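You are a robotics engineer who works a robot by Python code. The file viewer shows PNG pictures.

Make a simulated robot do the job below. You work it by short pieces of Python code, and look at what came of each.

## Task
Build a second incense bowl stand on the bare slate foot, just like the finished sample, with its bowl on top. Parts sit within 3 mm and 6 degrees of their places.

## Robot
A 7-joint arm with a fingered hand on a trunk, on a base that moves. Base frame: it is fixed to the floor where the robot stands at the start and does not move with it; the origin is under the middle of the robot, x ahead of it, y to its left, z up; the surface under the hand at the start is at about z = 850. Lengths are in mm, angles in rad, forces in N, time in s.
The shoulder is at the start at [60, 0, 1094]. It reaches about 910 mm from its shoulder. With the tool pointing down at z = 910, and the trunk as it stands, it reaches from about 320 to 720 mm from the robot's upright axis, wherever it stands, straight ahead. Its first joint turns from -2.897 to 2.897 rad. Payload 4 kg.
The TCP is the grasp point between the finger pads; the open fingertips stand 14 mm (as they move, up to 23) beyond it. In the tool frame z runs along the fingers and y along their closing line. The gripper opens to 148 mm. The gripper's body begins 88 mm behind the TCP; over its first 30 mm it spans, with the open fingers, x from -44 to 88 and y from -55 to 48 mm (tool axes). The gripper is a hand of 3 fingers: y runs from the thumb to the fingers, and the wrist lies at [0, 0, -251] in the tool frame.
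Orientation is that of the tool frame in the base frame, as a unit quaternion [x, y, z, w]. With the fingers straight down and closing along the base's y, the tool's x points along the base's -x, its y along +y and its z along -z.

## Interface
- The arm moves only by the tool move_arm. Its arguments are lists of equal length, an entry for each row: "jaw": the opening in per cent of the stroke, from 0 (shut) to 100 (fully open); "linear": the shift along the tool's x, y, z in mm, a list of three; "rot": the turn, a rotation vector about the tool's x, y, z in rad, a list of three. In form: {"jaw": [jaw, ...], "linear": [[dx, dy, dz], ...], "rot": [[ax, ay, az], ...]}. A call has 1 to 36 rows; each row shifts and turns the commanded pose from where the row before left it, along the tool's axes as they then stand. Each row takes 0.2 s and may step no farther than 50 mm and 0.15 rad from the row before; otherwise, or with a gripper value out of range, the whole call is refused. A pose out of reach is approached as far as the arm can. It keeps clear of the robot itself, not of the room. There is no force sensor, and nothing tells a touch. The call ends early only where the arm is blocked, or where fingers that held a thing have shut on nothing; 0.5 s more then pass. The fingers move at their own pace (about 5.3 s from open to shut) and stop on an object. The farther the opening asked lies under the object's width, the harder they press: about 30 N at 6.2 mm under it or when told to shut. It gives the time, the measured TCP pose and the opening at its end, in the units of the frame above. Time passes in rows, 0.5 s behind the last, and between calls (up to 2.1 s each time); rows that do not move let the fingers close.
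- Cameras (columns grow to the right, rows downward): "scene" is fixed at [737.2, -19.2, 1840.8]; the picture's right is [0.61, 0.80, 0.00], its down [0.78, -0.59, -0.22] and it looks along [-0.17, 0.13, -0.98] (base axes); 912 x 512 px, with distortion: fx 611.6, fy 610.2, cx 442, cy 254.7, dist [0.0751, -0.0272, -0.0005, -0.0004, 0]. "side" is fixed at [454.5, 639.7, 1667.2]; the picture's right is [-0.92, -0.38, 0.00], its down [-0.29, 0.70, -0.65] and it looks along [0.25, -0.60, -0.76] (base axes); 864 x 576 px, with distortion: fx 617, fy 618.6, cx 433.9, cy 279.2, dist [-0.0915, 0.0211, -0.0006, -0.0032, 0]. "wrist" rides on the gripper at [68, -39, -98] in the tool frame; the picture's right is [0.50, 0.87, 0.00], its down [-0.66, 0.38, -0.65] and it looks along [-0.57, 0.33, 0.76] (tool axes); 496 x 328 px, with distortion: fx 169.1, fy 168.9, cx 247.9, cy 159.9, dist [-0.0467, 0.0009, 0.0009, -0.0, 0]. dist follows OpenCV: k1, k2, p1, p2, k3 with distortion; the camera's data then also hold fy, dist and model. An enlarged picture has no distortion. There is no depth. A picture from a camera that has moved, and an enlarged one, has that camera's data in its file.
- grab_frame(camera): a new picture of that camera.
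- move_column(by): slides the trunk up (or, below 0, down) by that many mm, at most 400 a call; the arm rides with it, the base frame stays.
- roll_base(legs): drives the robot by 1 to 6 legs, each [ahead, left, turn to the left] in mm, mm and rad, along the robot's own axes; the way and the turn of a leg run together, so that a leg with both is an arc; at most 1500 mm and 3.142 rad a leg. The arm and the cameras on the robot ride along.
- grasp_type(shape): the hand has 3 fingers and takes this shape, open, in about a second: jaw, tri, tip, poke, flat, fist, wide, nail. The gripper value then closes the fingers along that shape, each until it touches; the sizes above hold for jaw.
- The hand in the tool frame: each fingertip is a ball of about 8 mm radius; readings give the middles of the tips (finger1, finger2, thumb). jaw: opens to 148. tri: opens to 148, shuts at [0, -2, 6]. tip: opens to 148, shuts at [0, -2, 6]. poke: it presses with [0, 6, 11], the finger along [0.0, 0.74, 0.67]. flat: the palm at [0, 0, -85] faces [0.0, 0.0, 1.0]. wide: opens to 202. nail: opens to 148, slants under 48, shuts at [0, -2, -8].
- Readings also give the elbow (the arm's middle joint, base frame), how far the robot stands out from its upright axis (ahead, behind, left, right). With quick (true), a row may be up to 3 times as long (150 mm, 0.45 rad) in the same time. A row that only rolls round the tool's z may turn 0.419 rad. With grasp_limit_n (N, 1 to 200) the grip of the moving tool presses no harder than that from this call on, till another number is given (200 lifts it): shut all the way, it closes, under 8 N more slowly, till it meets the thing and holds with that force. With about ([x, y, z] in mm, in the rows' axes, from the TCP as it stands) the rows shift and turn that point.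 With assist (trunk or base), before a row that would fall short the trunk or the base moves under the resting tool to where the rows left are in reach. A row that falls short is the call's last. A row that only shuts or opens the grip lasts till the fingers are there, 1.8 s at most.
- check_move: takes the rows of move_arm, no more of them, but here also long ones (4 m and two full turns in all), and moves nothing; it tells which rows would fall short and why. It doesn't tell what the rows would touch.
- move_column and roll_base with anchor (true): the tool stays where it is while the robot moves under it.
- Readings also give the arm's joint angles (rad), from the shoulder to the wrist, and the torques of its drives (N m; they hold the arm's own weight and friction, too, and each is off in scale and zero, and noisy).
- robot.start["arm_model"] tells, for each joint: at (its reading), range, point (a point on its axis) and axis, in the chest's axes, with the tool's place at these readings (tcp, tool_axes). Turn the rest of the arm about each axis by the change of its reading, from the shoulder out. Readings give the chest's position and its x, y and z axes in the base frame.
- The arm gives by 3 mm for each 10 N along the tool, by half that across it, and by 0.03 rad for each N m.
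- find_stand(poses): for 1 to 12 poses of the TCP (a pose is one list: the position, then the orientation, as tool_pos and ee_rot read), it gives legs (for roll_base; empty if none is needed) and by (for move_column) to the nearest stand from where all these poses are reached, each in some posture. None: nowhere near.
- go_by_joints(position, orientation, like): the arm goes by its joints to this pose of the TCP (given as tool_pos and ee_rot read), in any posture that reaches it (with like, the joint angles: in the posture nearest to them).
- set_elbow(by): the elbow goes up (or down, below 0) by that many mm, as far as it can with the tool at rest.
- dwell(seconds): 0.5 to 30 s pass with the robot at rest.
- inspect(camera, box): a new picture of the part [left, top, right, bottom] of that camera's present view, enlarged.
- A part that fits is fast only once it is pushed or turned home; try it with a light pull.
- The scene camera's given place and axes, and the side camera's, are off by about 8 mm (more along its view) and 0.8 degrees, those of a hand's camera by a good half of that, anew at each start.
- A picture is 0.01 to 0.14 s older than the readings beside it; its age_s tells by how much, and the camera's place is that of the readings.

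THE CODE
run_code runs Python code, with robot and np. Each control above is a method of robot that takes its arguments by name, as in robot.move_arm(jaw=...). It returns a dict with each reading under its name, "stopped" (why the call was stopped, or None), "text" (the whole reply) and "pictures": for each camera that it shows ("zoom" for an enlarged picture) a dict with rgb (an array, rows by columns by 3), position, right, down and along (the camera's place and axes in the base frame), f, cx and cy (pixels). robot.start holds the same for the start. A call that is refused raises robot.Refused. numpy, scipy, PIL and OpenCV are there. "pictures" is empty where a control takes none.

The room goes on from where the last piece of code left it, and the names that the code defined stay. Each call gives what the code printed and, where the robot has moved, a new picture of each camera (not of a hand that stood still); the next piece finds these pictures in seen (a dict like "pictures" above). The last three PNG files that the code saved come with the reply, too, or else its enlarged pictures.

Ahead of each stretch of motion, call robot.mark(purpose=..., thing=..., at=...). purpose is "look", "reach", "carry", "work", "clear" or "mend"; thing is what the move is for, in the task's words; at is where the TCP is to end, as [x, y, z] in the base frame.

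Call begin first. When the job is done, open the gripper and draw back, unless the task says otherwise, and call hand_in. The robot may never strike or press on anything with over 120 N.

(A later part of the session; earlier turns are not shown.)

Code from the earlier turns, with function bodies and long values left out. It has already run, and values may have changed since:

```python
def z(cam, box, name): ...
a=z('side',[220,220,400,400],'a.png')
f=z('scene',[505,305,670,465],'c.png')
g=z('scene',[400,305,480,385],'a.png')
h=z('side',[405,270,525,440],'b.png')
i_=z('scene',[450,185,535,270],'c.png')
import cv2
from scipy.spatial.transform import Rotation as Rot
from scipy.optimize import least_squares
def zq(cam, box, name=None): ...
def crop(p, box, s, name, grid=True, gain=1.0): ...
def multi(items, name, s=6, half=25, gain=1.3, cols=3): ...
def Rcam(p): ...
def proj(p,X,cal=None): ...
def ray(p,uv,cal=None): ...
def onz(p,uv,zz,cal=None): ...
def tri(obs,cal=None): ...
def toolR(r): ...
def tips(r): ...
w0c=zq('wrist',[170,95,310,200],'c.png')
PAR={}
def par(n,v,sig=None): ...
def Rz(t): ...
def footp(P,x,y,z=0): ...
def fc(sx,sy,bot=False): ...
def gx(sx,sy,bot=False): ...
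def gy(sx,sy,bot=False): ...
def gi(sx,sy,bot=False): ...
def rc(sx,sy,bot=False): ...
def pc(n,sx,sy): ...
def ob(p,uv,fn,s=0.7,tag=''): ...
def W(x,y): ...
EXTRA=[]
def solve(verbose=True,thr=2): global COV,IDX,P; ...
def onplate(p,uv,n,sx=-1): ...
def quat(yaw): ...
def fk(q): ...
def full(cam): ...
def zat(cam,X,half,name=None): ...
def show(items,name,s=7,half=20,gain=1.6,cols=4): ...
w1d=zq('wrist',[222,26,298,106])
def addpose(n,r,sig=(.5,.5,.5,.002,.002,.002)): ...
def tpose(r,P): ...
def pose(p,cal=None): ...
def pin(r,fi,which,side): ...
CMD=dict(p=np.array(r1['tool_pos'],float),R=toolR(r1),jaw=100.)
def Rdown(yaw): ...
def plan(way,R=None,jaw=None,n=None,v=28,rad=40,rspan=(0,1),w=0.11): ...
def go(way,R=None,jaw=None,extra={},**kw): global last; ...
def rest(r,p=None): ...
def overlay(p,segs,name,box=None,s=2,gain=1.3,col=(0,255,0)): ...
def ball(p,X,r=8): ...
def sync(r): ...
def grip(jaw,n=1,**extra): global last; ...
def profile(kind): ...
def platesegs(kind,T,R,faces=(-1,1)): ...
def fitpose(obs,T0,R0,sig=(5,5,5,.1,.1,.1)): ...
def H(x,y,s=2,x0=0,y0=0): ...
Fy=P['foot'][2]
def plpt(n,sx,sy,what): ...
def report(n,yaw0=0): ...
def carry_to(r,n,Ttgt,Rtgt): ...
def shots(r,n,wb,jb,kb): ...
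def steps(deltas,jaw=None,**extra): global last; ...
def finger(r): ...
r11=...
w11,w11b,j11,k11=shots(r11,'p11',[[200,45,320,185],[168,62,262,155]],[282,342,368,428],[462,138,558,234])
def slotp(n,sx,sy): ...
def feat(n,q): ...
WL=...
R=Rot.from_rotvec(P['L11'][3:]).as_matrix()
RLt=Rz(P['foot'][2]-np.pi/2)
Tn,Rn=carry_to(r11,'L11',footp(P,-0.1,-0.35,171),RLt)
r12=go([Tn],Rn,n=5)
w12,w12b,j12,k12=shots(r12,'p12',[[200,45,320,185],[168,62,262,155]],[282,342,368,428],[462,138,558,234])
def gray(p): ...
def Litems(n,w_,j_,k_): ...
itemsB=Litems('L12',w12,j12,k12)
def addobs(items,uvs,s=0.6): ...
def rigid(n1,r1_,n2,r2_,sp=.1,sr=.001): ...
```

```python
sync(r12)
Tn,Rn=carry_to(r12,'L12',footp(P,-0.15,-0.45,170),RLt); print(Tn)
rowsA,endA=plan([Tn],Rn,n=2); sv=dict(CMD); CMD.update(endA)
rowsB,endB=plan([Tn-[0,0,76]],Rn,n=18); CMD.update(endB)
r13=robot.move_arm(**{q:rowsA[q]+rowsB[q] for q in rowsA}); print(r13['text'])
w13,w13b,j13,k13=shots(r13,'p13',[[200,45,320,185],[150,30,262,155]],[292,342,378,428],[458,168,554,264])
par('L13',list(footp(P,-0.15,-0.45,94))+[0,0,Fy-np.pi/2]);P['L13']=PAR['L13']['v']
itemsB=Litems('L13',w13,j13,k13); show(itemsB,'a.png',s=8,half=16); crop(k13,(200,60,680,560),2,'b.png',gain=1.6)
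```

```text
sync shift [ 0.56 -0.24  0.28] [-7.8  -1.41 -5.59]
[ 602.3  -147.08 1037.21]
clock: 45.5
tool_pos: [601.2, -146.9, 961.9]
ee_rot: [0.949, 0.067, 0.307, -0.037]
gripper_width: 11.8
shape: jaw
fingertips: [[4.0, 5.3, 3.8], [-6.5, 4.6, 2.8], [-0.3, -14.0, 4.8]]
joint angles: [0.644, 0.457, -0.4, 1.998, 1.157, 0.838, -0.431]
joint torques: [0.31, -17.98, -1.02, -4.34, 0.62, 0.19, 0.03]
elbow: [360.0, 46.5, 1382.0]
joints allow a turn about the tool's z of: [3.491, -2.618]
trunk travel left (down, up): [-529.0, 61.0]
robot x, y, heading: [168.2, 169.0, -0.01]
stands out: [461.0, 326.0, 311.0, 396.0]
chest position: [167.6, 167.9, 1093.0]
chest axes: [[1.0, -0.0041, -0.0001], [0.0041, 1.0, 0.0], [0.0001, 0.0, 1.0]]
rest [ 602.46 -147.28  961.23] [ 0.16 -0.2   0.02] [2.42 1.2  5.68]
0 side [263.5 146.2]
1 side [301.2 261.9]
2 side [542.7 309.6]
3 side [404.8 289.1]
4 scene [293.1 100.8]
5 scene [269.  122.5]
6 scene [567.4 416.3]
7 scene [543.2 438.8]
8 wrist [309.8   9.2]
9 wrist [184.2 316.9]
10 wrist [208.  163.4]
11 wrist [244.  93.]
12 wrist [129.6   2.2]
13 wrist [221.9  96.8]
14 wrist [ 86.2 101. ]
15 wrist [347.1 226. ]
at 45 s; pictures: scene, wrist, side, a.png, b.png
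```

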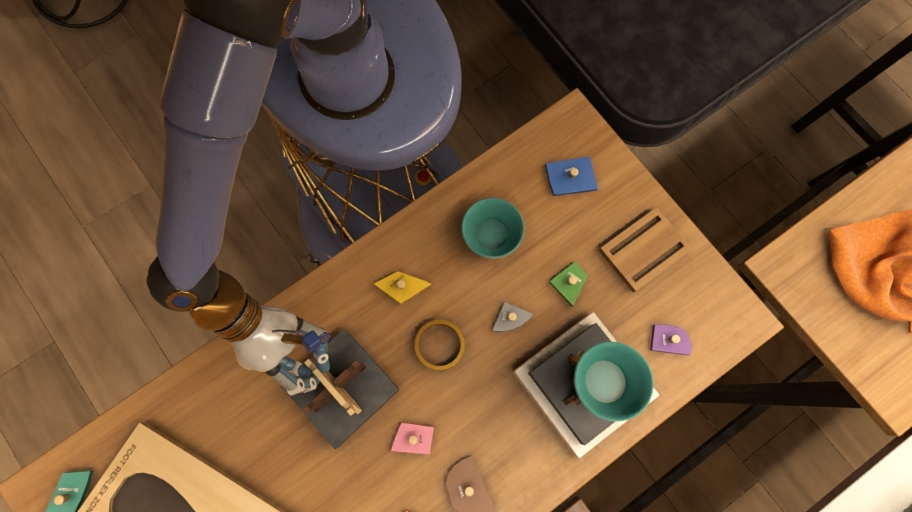

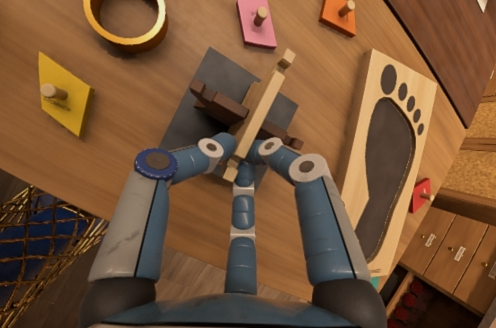

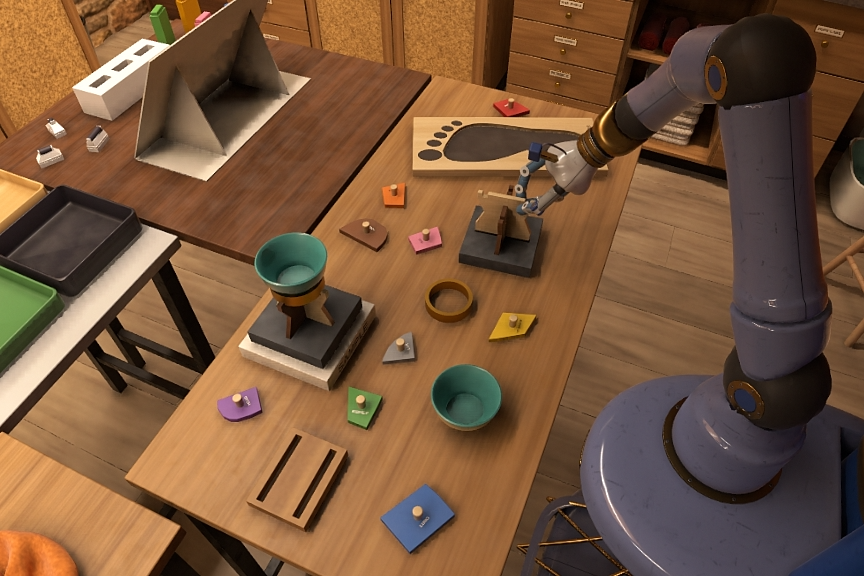

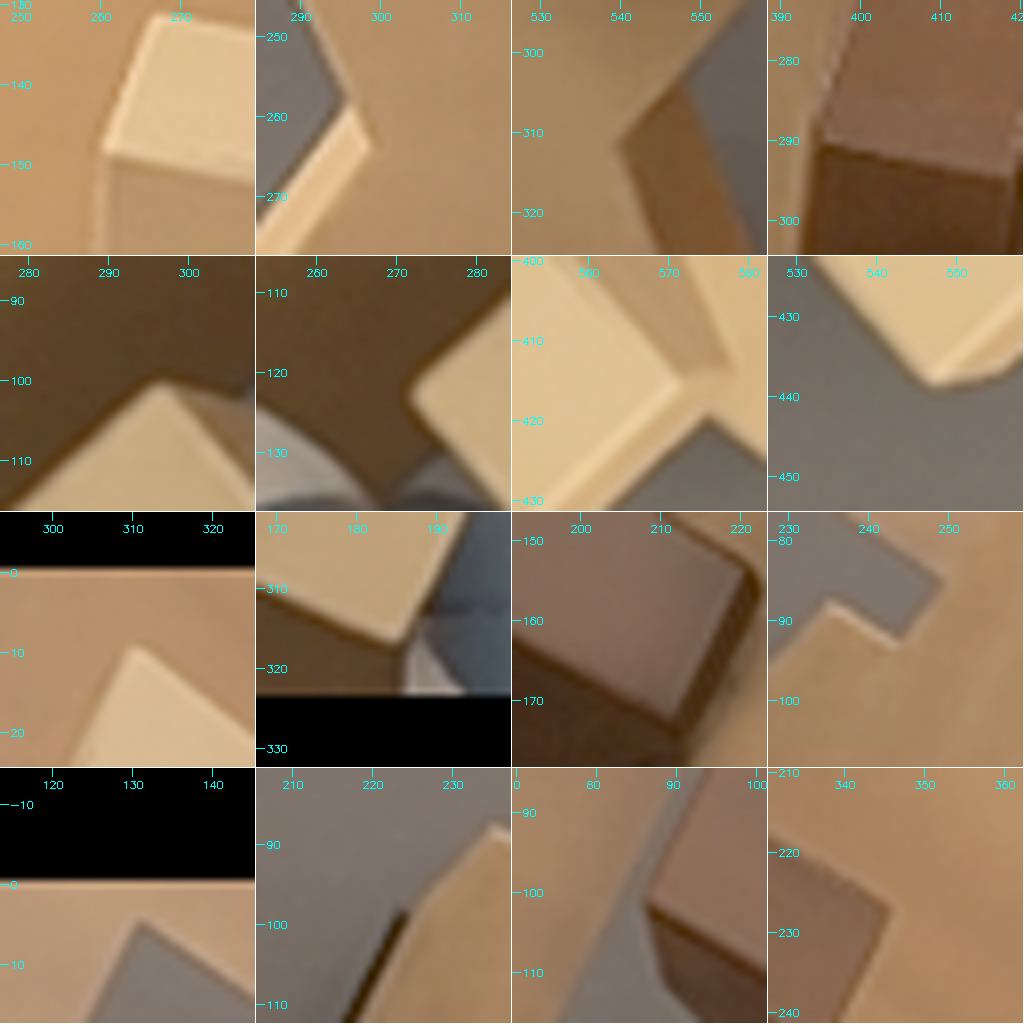

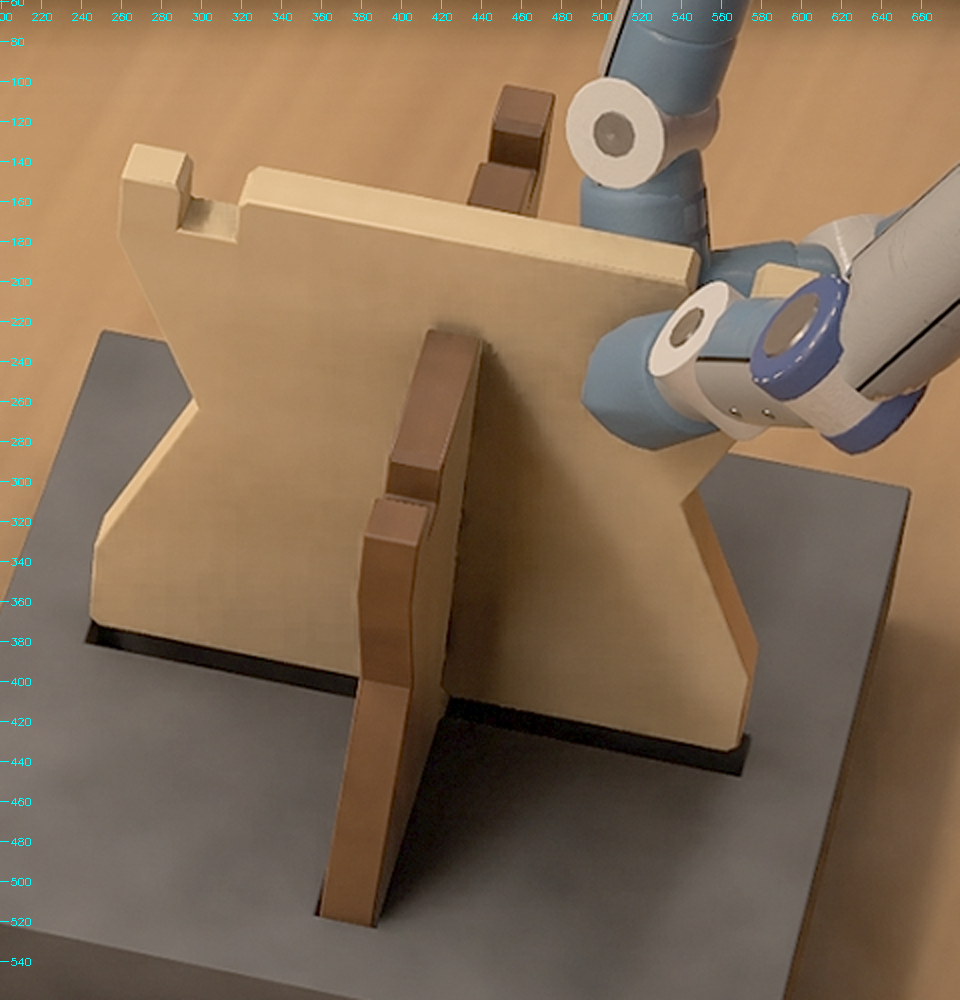

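```python
addobs(itemsB,[(260,148.3),(299,264),(539,312),None,(296.6,100),(271.7,122.7),(571.8,415.7),(547,439.3),(310,9),(185.5,317),None,(243.7,93.4),(131,4.3),(223.5,97.7),(86.6,101),(346.2,227)])
solve(False,thr=2.6);report('L13',-np.pi/2);print(P['p13']*[1,1,1,1e3,1e3,1e3])
```

```text
res 242 scene [546.25 374.75] [-1.93 -0.87] 
res 284 wrist [346.2 227. ] [1.61 0.53] 
cost 168.2131735361097 285
top [ 0.42  0.12 93.66] rot deg [0.09 0.01 0.09]
 bottom -1 [-49.42   0.19   5.27]
 bottom 0 [0.4  0.27 5.26]
 bottom 1 [50.23  0.34  5.25]
[ 0.2   0.43 -0.22  0.26 -1.41  1.79]
at 45 s; pictures: none, as the robot has not moved
```

```python
sync(r13)
dxy=Rz(P['foot'][2])@[-0.4,-0.35,0]
r14=steps([dxy*.6+[0,0,-.6],dxy*.4+[0,0,-1.2]]+[[0,0,-x] for x in (1.5,1.7,2.2,2.6,2.6,2,1.0,.4)])
w14,w14b,j14,k14=shots(r14,'p14',[[200,45,320,185],[150,30,262,155]],[292,342,378,428],[458,168,554,264])
sg=platesegs('L',footp(P,0,0,78.4),RLt,(-1,))
overlay(k14,sg,'b.png',box=(200,60,680,560),gain=1.6);crop(w14,(60,0,380,324),3,'a.png',gain=1.5);crop(j14,(180,30,680,480),2,'c.png',gain=1.5)
```

```text
sync shift [ 0.36  0.23 -0.2 ] [ 2.68 -0.21  7.48]
stopped None [('clock', 47.6), ('tool_pos', [601.4, -147.1, 946.1]), ('gripper_width', 11.8), ('fingertips', [[4.0, 5.3, 3.8], [-6.5, 4.6, 2.8], [-0.3, -14.0, 4.8]]), ('joint torques', [0.34, -18.33, -0.98, -4.16, 0.54, 0.22, 0.04])] err [-0.89  0.14  0.89]
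rest [ 603.68 -147.54  945.29] [ 1.39 -0.29  0.07] [-1.55  0.36 -1.9 ]
at 48 s; pictures: scene, wrist, side, b.png, a.png, c.png
```

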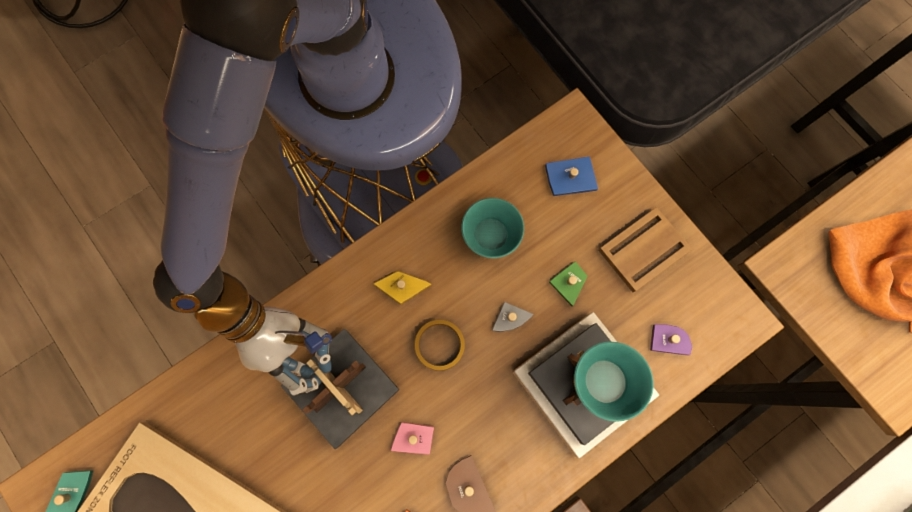

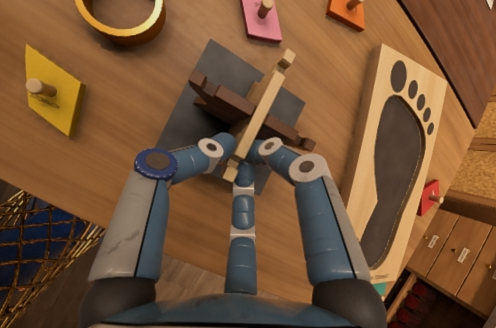

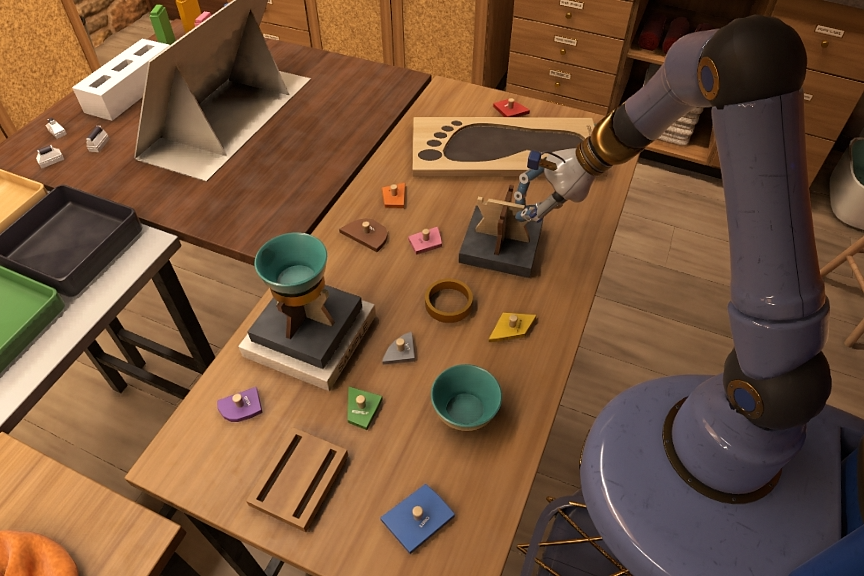

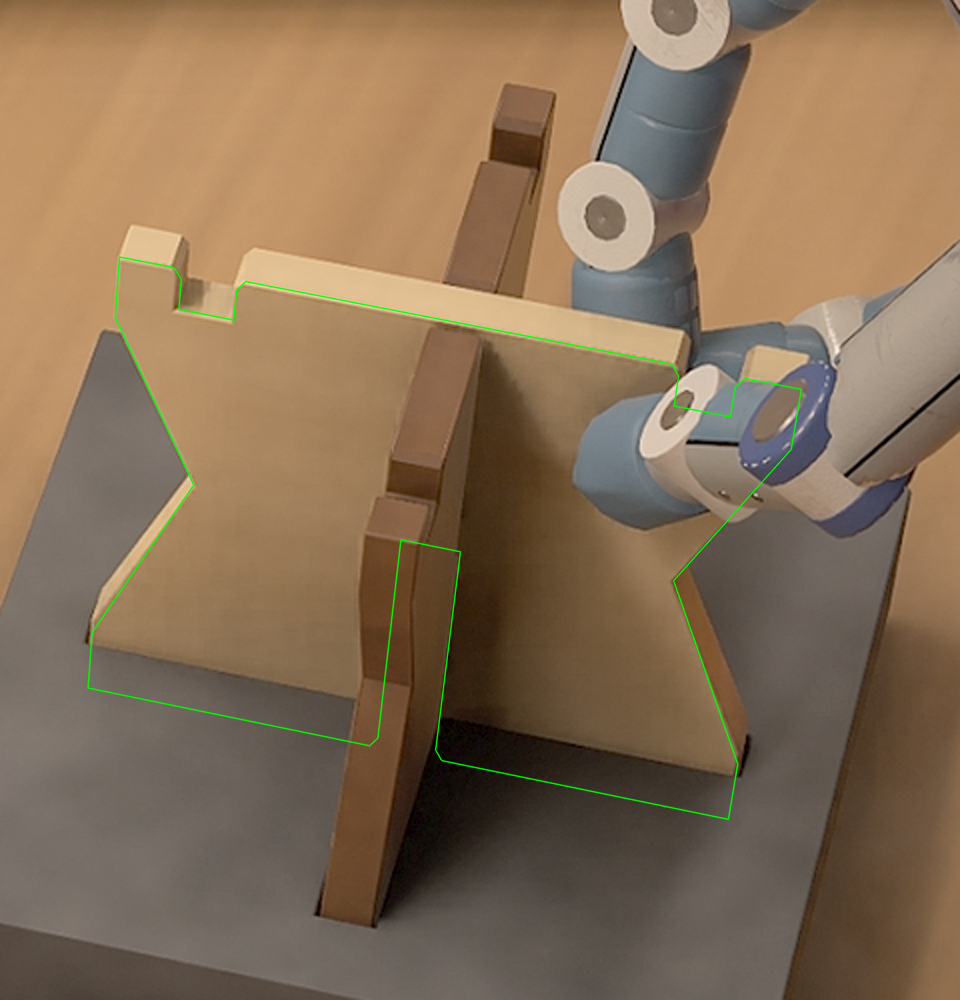

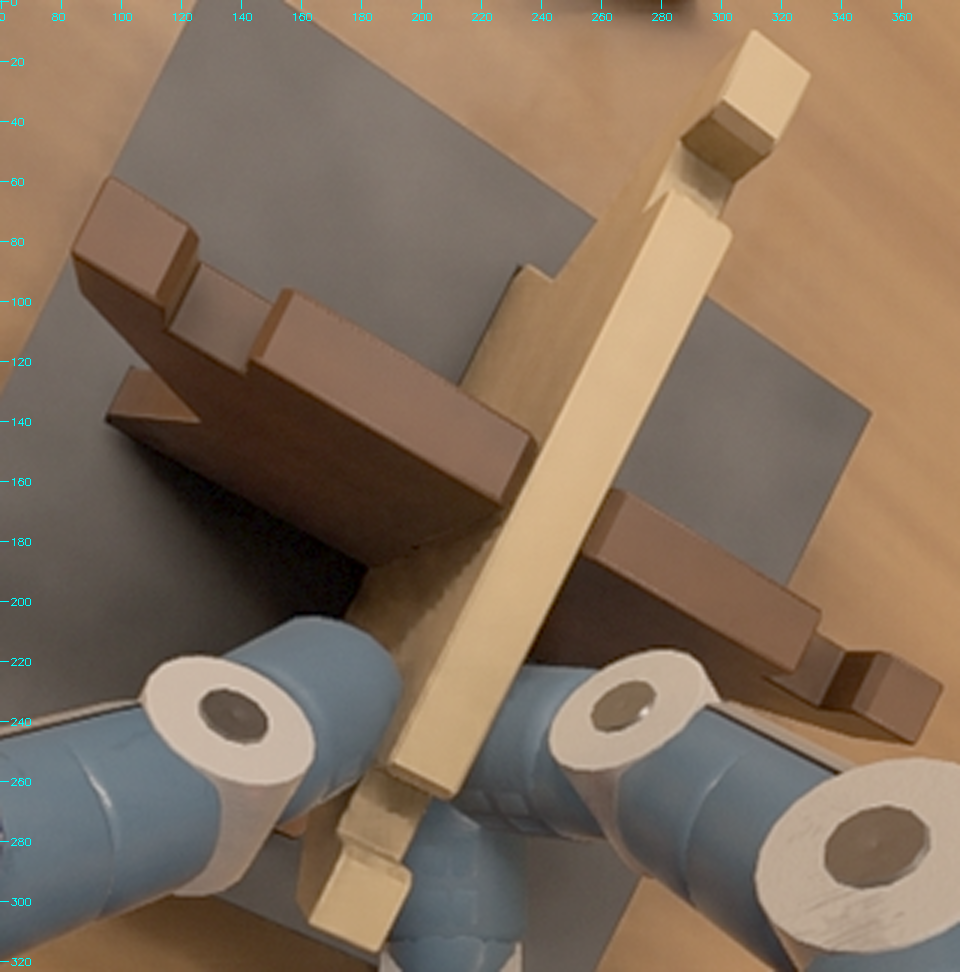

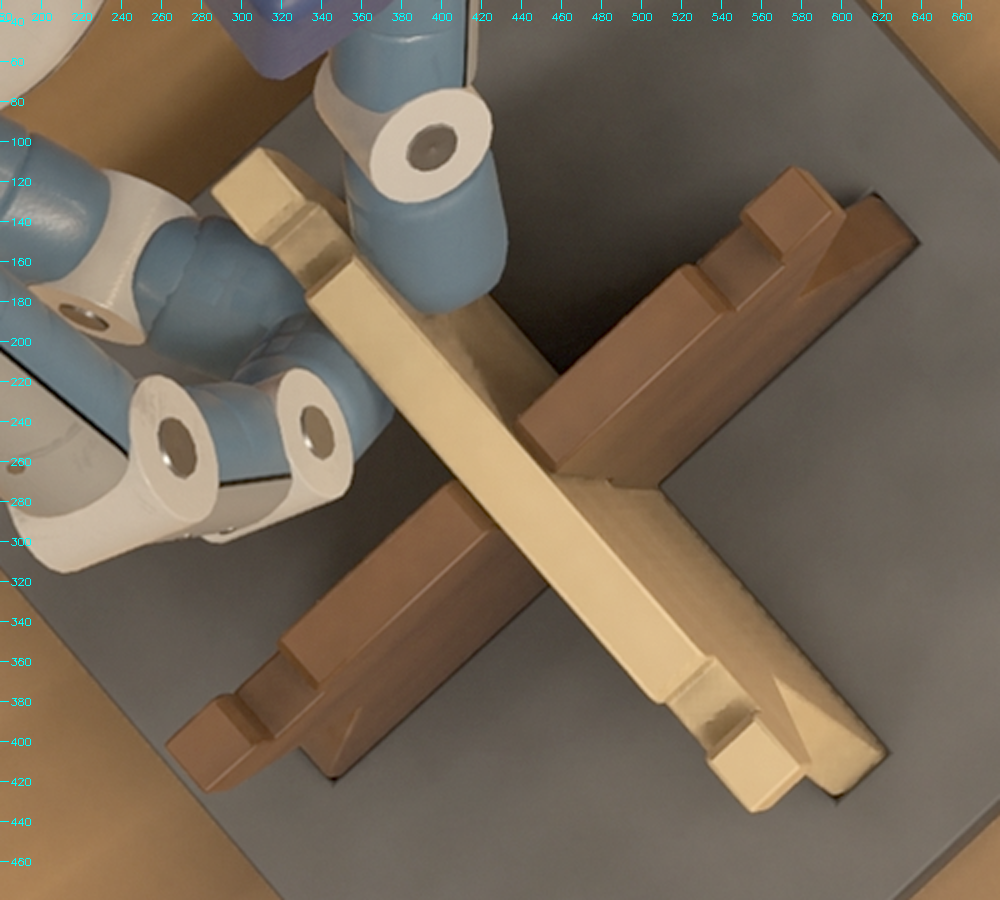

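```python
from scipy.ndimage import map_coordinates, gaussian_filter
def circ(c,r,ang,tilt=(0,0),dz=0):
    R=Rot.from_rotvec([tilt[0],tilt[1],0]).as_matrix()
    return np.array(c)+np.c_[r*np.cos(ang),r*np.sin(ang),0*ang+dz]@R.T
def edges(p,X,X2,search=5,thr=3):
    if '_f' not in p: p['_f']=gaussian_filter(np.sqrt(p['rgb']/255.)*255,(0.7,0.7,0))
    uv=proj(p,X);t=proj(p,X2)-uv;t/=np.linalg.norm(t,axis=1)[:,None];nn=np.c_[-t[:,1],t[:,0]]
    o=np.arange(-search,search+.01,.25);Q=uv[:,None]+o[None,:,None]*nn[:,None]
    V=np.stack([map_coordinates(p['_f'][...,c_],[Q[...,1],Q[...,0]],order=3,mode='nearest') for c_ in range(3)],-1)
    G=np.linalg.norm(np.gradient(V,.25,axis=1),axis=2);b_=G.argmax(1)
    H_,W_=p['rgb'].shape[:2]
    ok=(G.max(1)>thr)&(b_>0)&(b_<len(o)-1)&(uv[:,0]>3)&(uv[:,1]>3)&(uv[:,0]<W_-4)&(uv[:,1]<H_-4)
    return Q[np.arange(len(b_)),b_],nn,ok
def fitcircles(x0,items,sig,searches=(7,4,2.5,2)):
    "items: (pic, fn(x,ang)->points, angles in degrees)"
    x=np.array(x0,float)
    for se in searches:
        E=[(p,fn,np.radians(an))+edges(p,fn(x,np.radians(an)),fn(x,np.radians(an)+.01),se) for p,fn,an in items]
        def res(y): return np.concatenate([((proj(p,fn(y,an))-q)*nn).sum(1)[ok] for p,fn,an,q,nn,ok in E]+[(y-x0)/np.array(sig)])
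        o=least_squares(res,x,loss='cauchy',f_scale=0.7);x=o.x
    print([(p['cam'],int(ok.sum()),round(float(np.median(np.abs(((proj(p,fn(x,an))-q)*nn).sum(1)[ok]))),2)) for p,fn,an,q,nn,ok in E])
    return x
ALL=np.arange(0,360,4.)
c0=tri([(g,(453,256)),(h,(376,91.5))])[0]
ro=lambda x,a_:circ(x[:3],x[3],a_); ri=lambda x,a_:circ(x[:3],x[4],a_); rb=lambda x,a_:circ(x[:3],x[3],a_,dz=-x[5])
RING=fitcircles(np.r_[c0,39.7,33.5,17],[(g,ro,ALL),(g,ri,ALL),(h,ro,ALL),(h,ri,ALL),(h,rb,np.arange(50,170,4.))],[5,5,5,3,3,5]); print(RING,P['zt'])
c0=tri([(i_,(458.5,259.5)),(h,(436,423))])[0]
BOWL=fitcircles(np.r_[c0,50,47.8,47],[(i_,ro,ALL),(i_,ri,ALL),(h,ro,ALL),(h,ri,ALL)],[5,5,5,3,3,5]); print(BOWL)
c0=tri([(f,(541,245)),(a,(374,125))])[0]
SB=fitcircles(np.r_[c0,50,47.8,47],[(f,ro,ALL),(a,ro,ALL)],[5,5,5,3,3,5],searches=(4,2.5,2)); print(SB)
sf=[tri([(f,(270,222)),(a,(598,245))]),tri([(f,(487,58)),(a,(470.5,445))])];print(sf)
A_=np.radians(np.arange(0,361,5.))
overlay(h,[ro(RING,A_),ri(RING,A_),rb(RING,A_),ro(BOWL,A_),ri(BOWL,A_)],'a.png',box=(270,10,590,560));overlay(w1d,[ro(BOWL,A_),ri(BOWL,A_)],'b.png')
crop(w0c,(280,130,460,290),5,'c.png',gain=1.8)
```

```text
[('scene', 90, 0.24), ('scene', 87, 0.24), ('side', 90, 0.25), ('side', 90, 0.01), ('side', 30, 0.02)]
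[673.83  25.66 869.75  39.97  33.66  19.94] [851.25]
[('scene', 64, 0.53), ('scene', 38, 0.85), ('side', 69, 0.44), ('side', 52, 0.54)]
[576.56 206.17 897.92  50.38  48.88  47.  ]
[('scene', 88, 0.24), ('side', 88, 0.24)]
[ 858.26  172.27 1036.65   50.98   47.8    47.  ]
[(array([793.22, 106.83, 905.68]), [np.float64(0.26565672985301747), np.float64(0.26565672985292343)]), (array([794.51, 238.09, 907.83]), [np.float64(0.7198289778158709), np.float64(0.7198289778159122)])]
at 48 s; pictures: a.png, b.png, c.png
```

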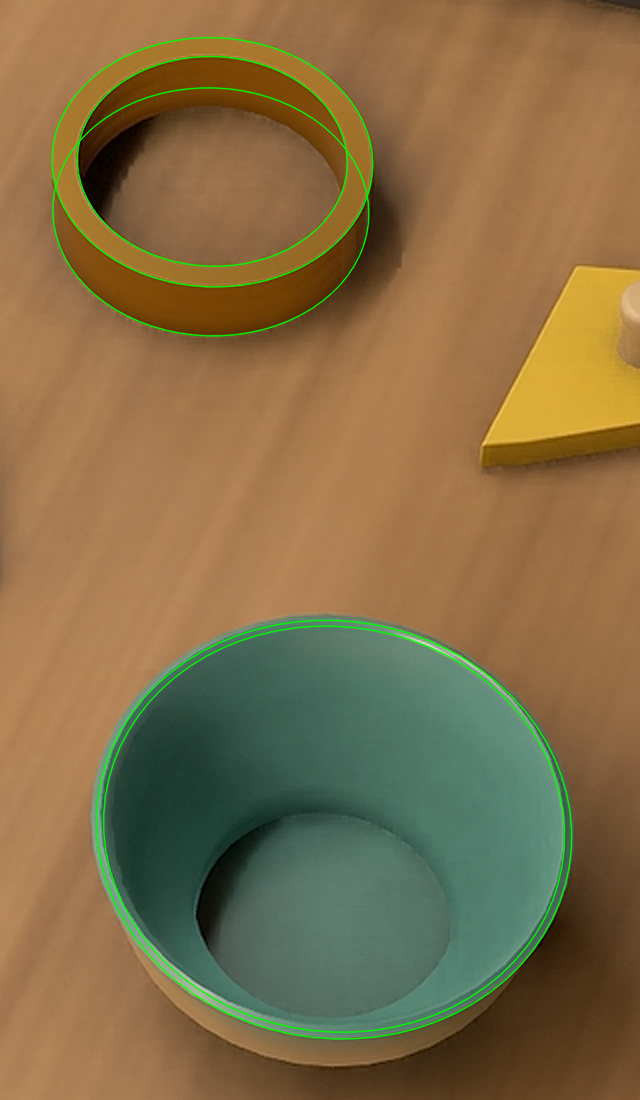

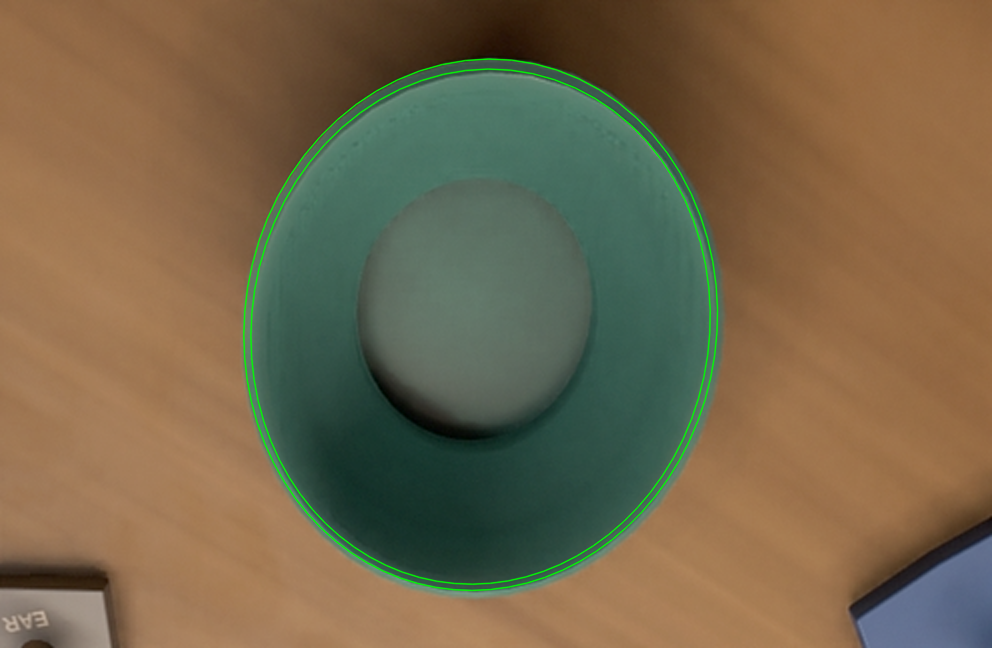

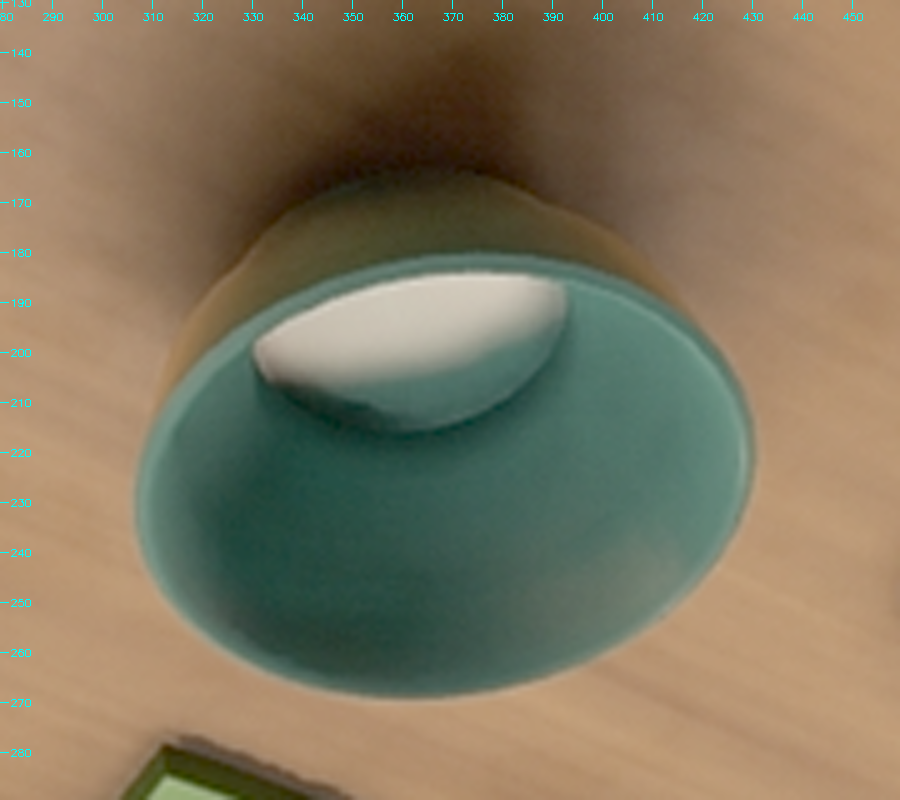

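```python
Fy=P['foot'][2]
RR=Rdown(Fy-np.radians(165)); gR=np.array([RING[0],RING[1],870.4-5.5+6])
def trace(rows,w0):
    p=CMD['p'].copy();R=CMD['R'].copy();w_=w0;out=[]
    for jw,l_,ro_ in zip(rows['jaw'],rows['linear'],rows['rot']):
        p=p+R@l_;R=R@Rot.from_rotvec(ro_).as_matrix();w_+=np.clip(jw*1.48-w_,-5.6,5.6);r_=w_/2+8
        out.append((p,R,w_,np.array([p+R@[r_*np.cos(t),r_*np.sin(t),6] for t in np.radians([30,150,270])])))
    return out
def standdist(X):
    Y=(X-footp(P,0,0))@Rz(P['foot'][2]);o=[]
    for hx,hy,hz in [(3.8,50,78.4),(50,3.8,78.4),(65,65,0)]:
        o.append(np.linalg.norm(np.maximum(np.c_[np.abs(Y[:,0])-hx,np.abs(Y[:,1])-hy,Y[:,2]-hz],0),axis=1).min()-8)
    return np.array(o)
p0=CMD['p'].copy()
way=[p0+Rz(Fy)@[-12,2.5,68],gR+[0,0,135],gR+[0,0,28]]
rows,end=plan(way,RR,jaw=67.5,n=24,rad=45,rspan=(.25,.85))
for q in range(7): rows['jaw'][q]=15.
for p,R,w_,tp in trace(rows,22.2): print(p.round(),round(w_),standdist(tp).round(1))
ck=robot.check_move(**rows);print(ck['text'])
```

```text
[ 602. -147.  946.] 22 [ 2.7  2.3 45.6]
[ 602. -147.  948.] 22 [ 3.2  2.2 48.4]
[ 601. -147.  955.] 22 [ 5.2  2.7 55.2]
[ 598. -147.  967.] 22 [13.5  2.2 66.7]
[ 596. -146.  982.] 22 [27.8  7.2 82.2]
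[ 595. -141.  999.] 22 [42.6 21.1 99.2]
[ 600. -127. 1009.] 22 [ 45.8  30.9 109.2]
[ 608. -110. 1012.] 28 [ 42.1  35.3 110.4]
[ 616.  -93. 1011.] 33 [ 37.   41.2 109.2]
[ 624.  -76. 1010.] 39 [ 32.9  50.1 108.2]
[ 632.  -60. 1010.] 45 [ 31.9  60.6 107.6]
[ 640.  -43. 1009.] 50 [ 36.6  72.2 107.7]
[ 648.  -26. 1008.] 56 [ 45.3  84.3 109.7]
[ 657.  -10. 1007.] 61 [ 55.8  96.7 113.1]
[ 664.    6. 1002.] 67 [ 65.6 107.5 114.3]
[671.  19. 990.] 73 [ 71.1 113.9 109.3]
[673.  25. 973.] 78 [ 71.2 114.9  98. ]
[674.  26. 955.] 84 [ 68.7 112.8  83.8]
[674.  26. 936.] 89 [ 66.  110.4  70. ]
[674.  26. 921.] 95 [ 63.5 108.3  58.7]
[674.  26. 909.] 100 [ 61.5 106.6  51.3]
[674.  26. 902.] 100 [ 61.5 106.6  48.7]
[674.  26. 899.] 100 [ 61.5 106.6  47.8]
[674.  26. 899.] 100 [ 61.5 106.6  47.7]
every row is in reach
fingertips at the last pose, as now bent (base frame): [[679.0, 22.0, 896.0], [669.0, 18.0, 897.0], [669.0, 38.0, 895.0]]
at 48 s; pictures: scene, wrist, side
```

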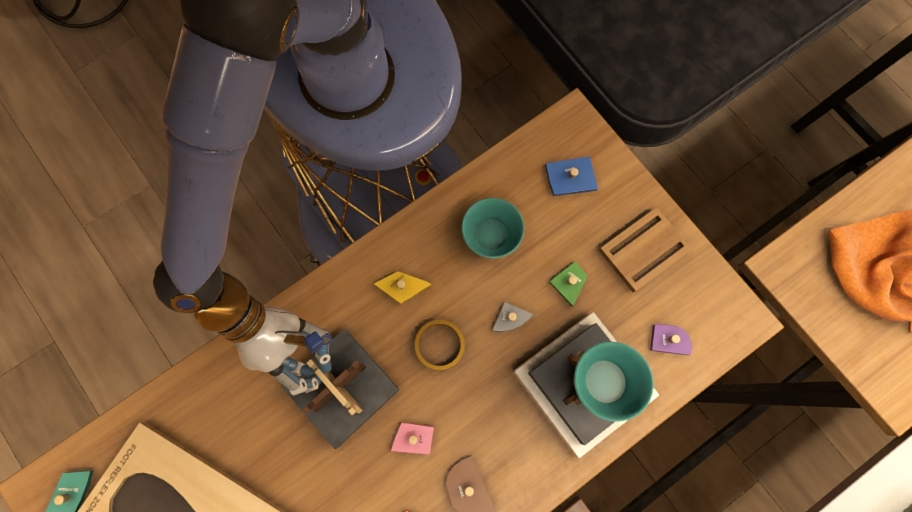

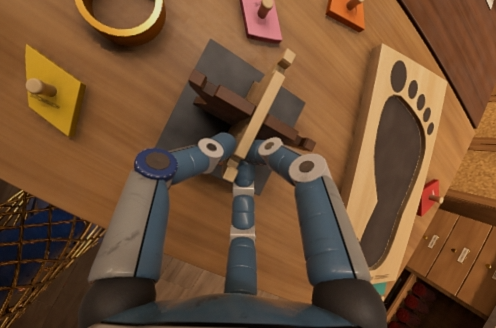

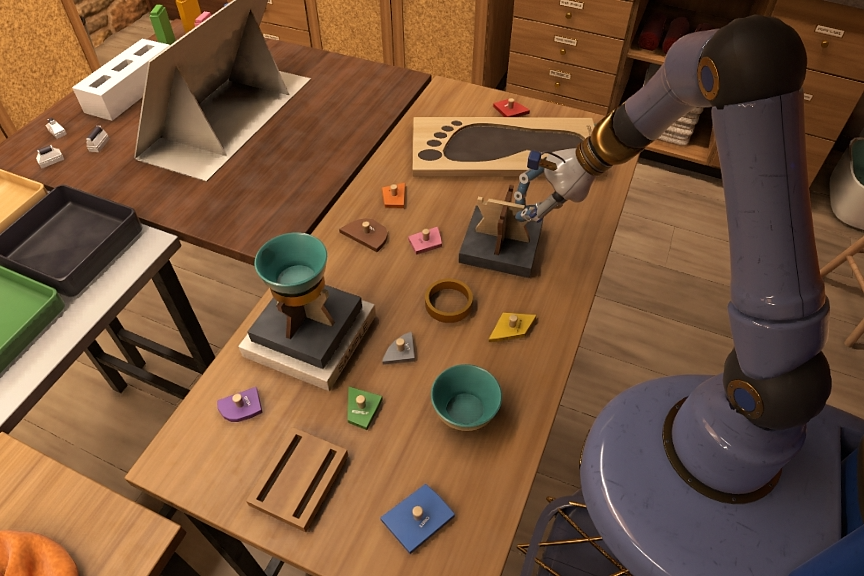

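```python
robot.mark(purpose='clear',thing='light plate in the slate foot',at=list(way[0]))
rg=grip(15)
if abs(rg['gripper_width']-22)<3:
    robot.mark(purpose='reach',thing='ring',at=list(gR))
    r15=robot.move_arm(**rows);CMD.update(end);print(r15['text'])
    w15,j15,k15=shots(r15,'p15',[[160,50,330,200]],[292,342,378,428],[458,168,554,264])
    overlay(w15,[ro(RING,A_),ri(RING,A_)],'a.png');overlay(k15,platesegs('L',footp(P,0,0,78.4),RLt,(-1,)),'b.png',box=(200,60,680,560),gain=1.6)
```

```text
stopped None [('clock', 49.1), ('tool_pos', [601.4, -147.1, 945.9]), ('gripper_width', 21.3), ('fingertips', [[16.0, 8.9, 5.5], [-15.0, 8.4, 4.9], [-0.1, -18.6, 5.4]]), ('joint torques', [0.13, -18.89, -1.07, -4.09, 0.4, 0.21, 0.08])]
clock: 54.1
tool_pos: [673.8, 26.0, 898.9]
ee_rot: [0.984, 0.18, 0.0, 0.001]
gripper_width: 98.2
shape: jaw
fingertips: [[49.9, 29.2, 6.1], [-50.5, 28.9, 6.3], [-0.3, -58.2, 6.3]]
joint angles: [-0.003, 0.616, -0.403, 1.78, 0.318, 0.808, 0.649]
joint torques: [0.04, -20.63, -2.06, -4.63, -0.01, -0.06, 0.08]
elbow: [449.4, 154.4, 1351.1]
joints allow a turn about the tool's z of: [2.967, -4.712]
trunk travel left (down, up): [-529.0, 61.0]
robot x, y, heading: [168.2, 169.0, -0.01]
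stands out: [589.0, 326.0, 311.0, 299.0]
chest position: [167.6, 168.0, 1093.0]
chest axes: [[1.0, -0.0041, -0.0001], [0.0041, 1.0, -0.0001], [0.0001, 0.0001, 1.0]]
rest [674.33  26.7  899.38] [0.5  1.04 0.48] [-0.84 -4.27 -1.6 ]
at 54 s; pictures: scene, wrist, side, a.png, b.png
```

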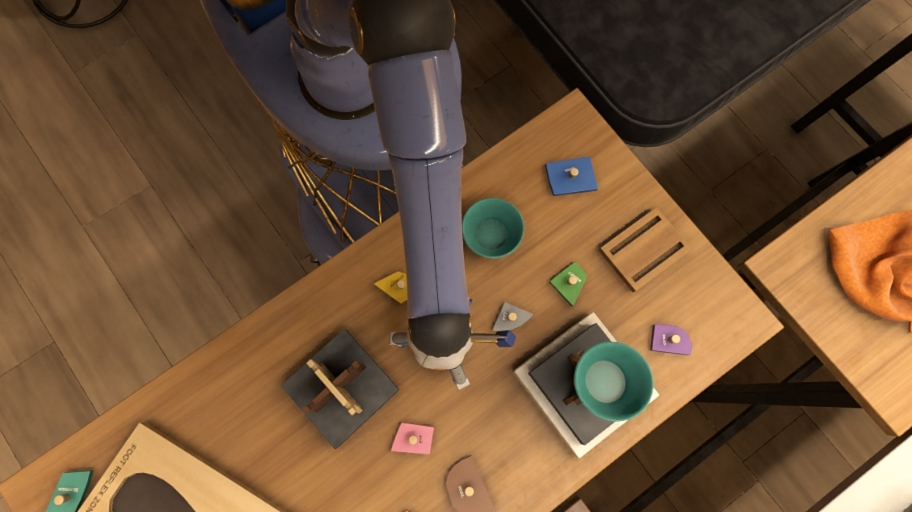

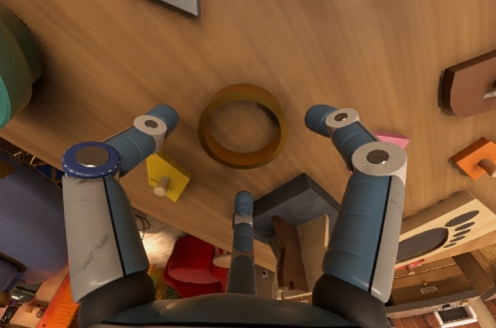

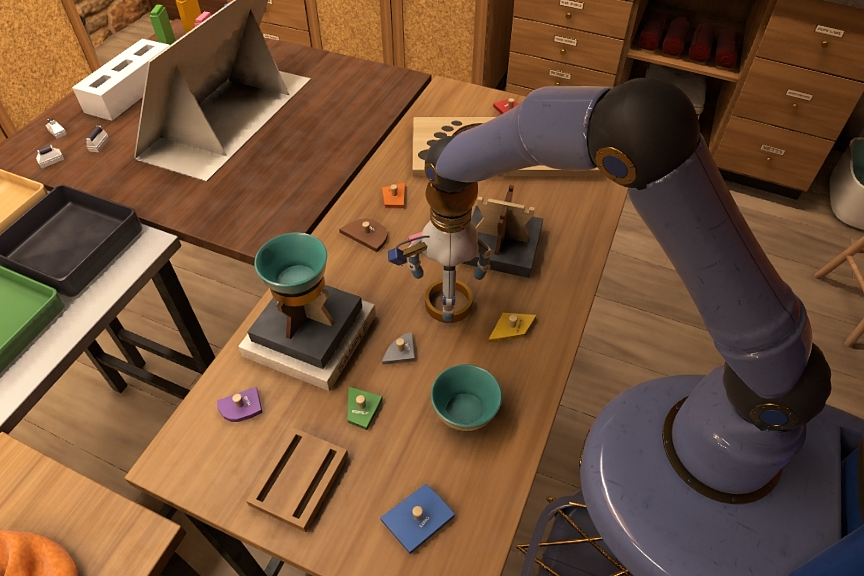

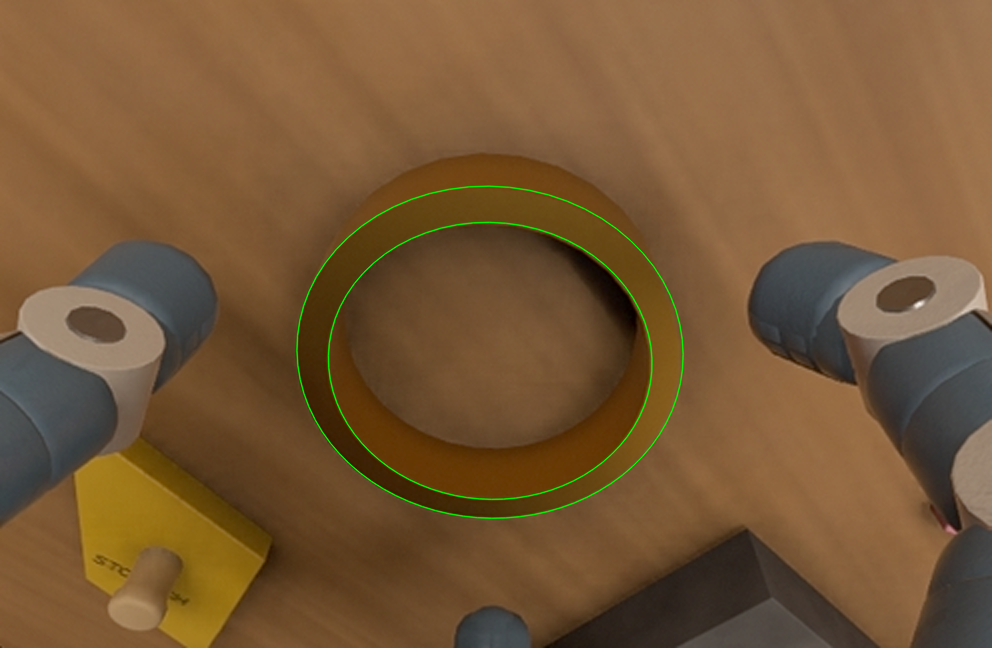

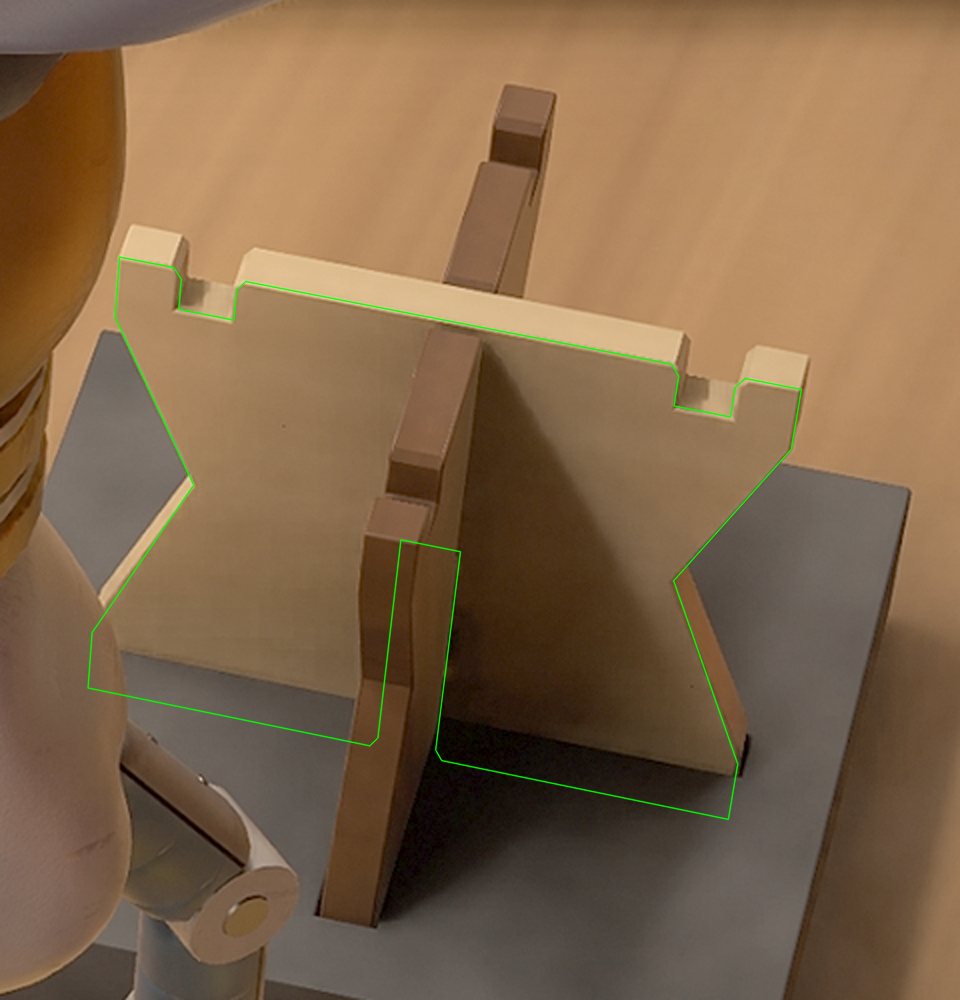

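```python
Rw=fitcircles(RING,[(w15,ro,ALL),(w15,ri,ALL),(w15,rb,np.arange(0,100,4.))],[3,3,3,.001,.001,.001],searches=(3,2,2)); print(Rw)
sync(r15)
gR=np.array([Rw[0],Rw[1],(Rw[2]+870.3)/2-5.5+6.2]);print(gR)
r16=go([gR],RR,n=5)
r17=grip(0,grasp_limit_n=12)
w17,j17,k17=shots(r17,'p17',[[160,70,330,220]],[395,300,485,390],[400,255,500,345])
overlay(w17,[ro(RING,A_),ri(RING,A_)],'a.png');overlay(k17,[ro(RING,A_),ri(RING,A_)],'b.png',box=(150,0,720,576))
par('L15',list(footp(P,0,0,78.4))+[0,0,Fy-np.pi/2]);P['L15']=PAR['L15']['v']
itemsB=[(j15,feat(n,(sx,sy,'top'))) for n in ('L15','D8') for sy in (-1,1) for sx in (-1,1)]+[(k15,feat('L15',(sx,sy,'top'))) for sy in (-1,1) for sx in (-1,1)]
show(itemsB,'c.png',s=10,half=12)
```

```text
[('wrist', 89, 0.25), ('wrist', 90, 0.24), ('wrist', 25, 0.24)]
[673.13  25.41 869.01  39.97  33.66  19.94]
sync shift [0.5  1.04 0.48] [-0.84 -4.27 -1.6 ]
[673.13  25.41 870.36]
rows 5 stopped None
  tool_pos [670.7, 23.5, 871.1]
  gripper_width 98.2
  fingertips [[49.9, 29.2, 6.1], [-50.5, 28.9, 6.3], [-0.3, -58.2, 6.3]]
  joint angles [0.024, 0.672, -0.377, 1.789, 0.346, 0.752, 0.621]
  joint torques [0.32, -21.99, -2.07, -3.95, 0.04, -0.06, 0.07]
  chest position [167.6, 167.9, 1093.0]
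  err [-2.43 -1.91  0.74] [ 0.0052  0.005  -0.0036]
stopped None [('clock', 57.0), ('tool_pos', [670.7, 23.8, 870.8]), ('gripper_width', 74.4), ('fingertips', [[39.1, 22.8, 6.1], [-38.4, 22.2, 6.2], [0.1, -46.2, 6.3]]), ('joint torques', [0.43, -21.72, -2.19, -4.26, 0.03, -0.1, 0.06])]
rest [672.75  23.27 868.66] [-0.38 -2.15 -1.69] [ 5.83  3.65 -1.77]
0 scene [308.4 103.5]
1 scene [284.7 124.9]
2 scene [578.4 413.7]
3 scene [554.6 435.8]
4 scene [260.6 404.2]
5 scene [281.1 427.8]
6 scene [572.8 113.1]
7 scene [593.4 135.9]
8 side [600.  254.1]
9 side [604.6 236.8]
10 side [259.6 188. ]
11 side [265.7 171.3]
at 57 s; pictures: scene, wrist, side, a.png, b.png, c.png
```

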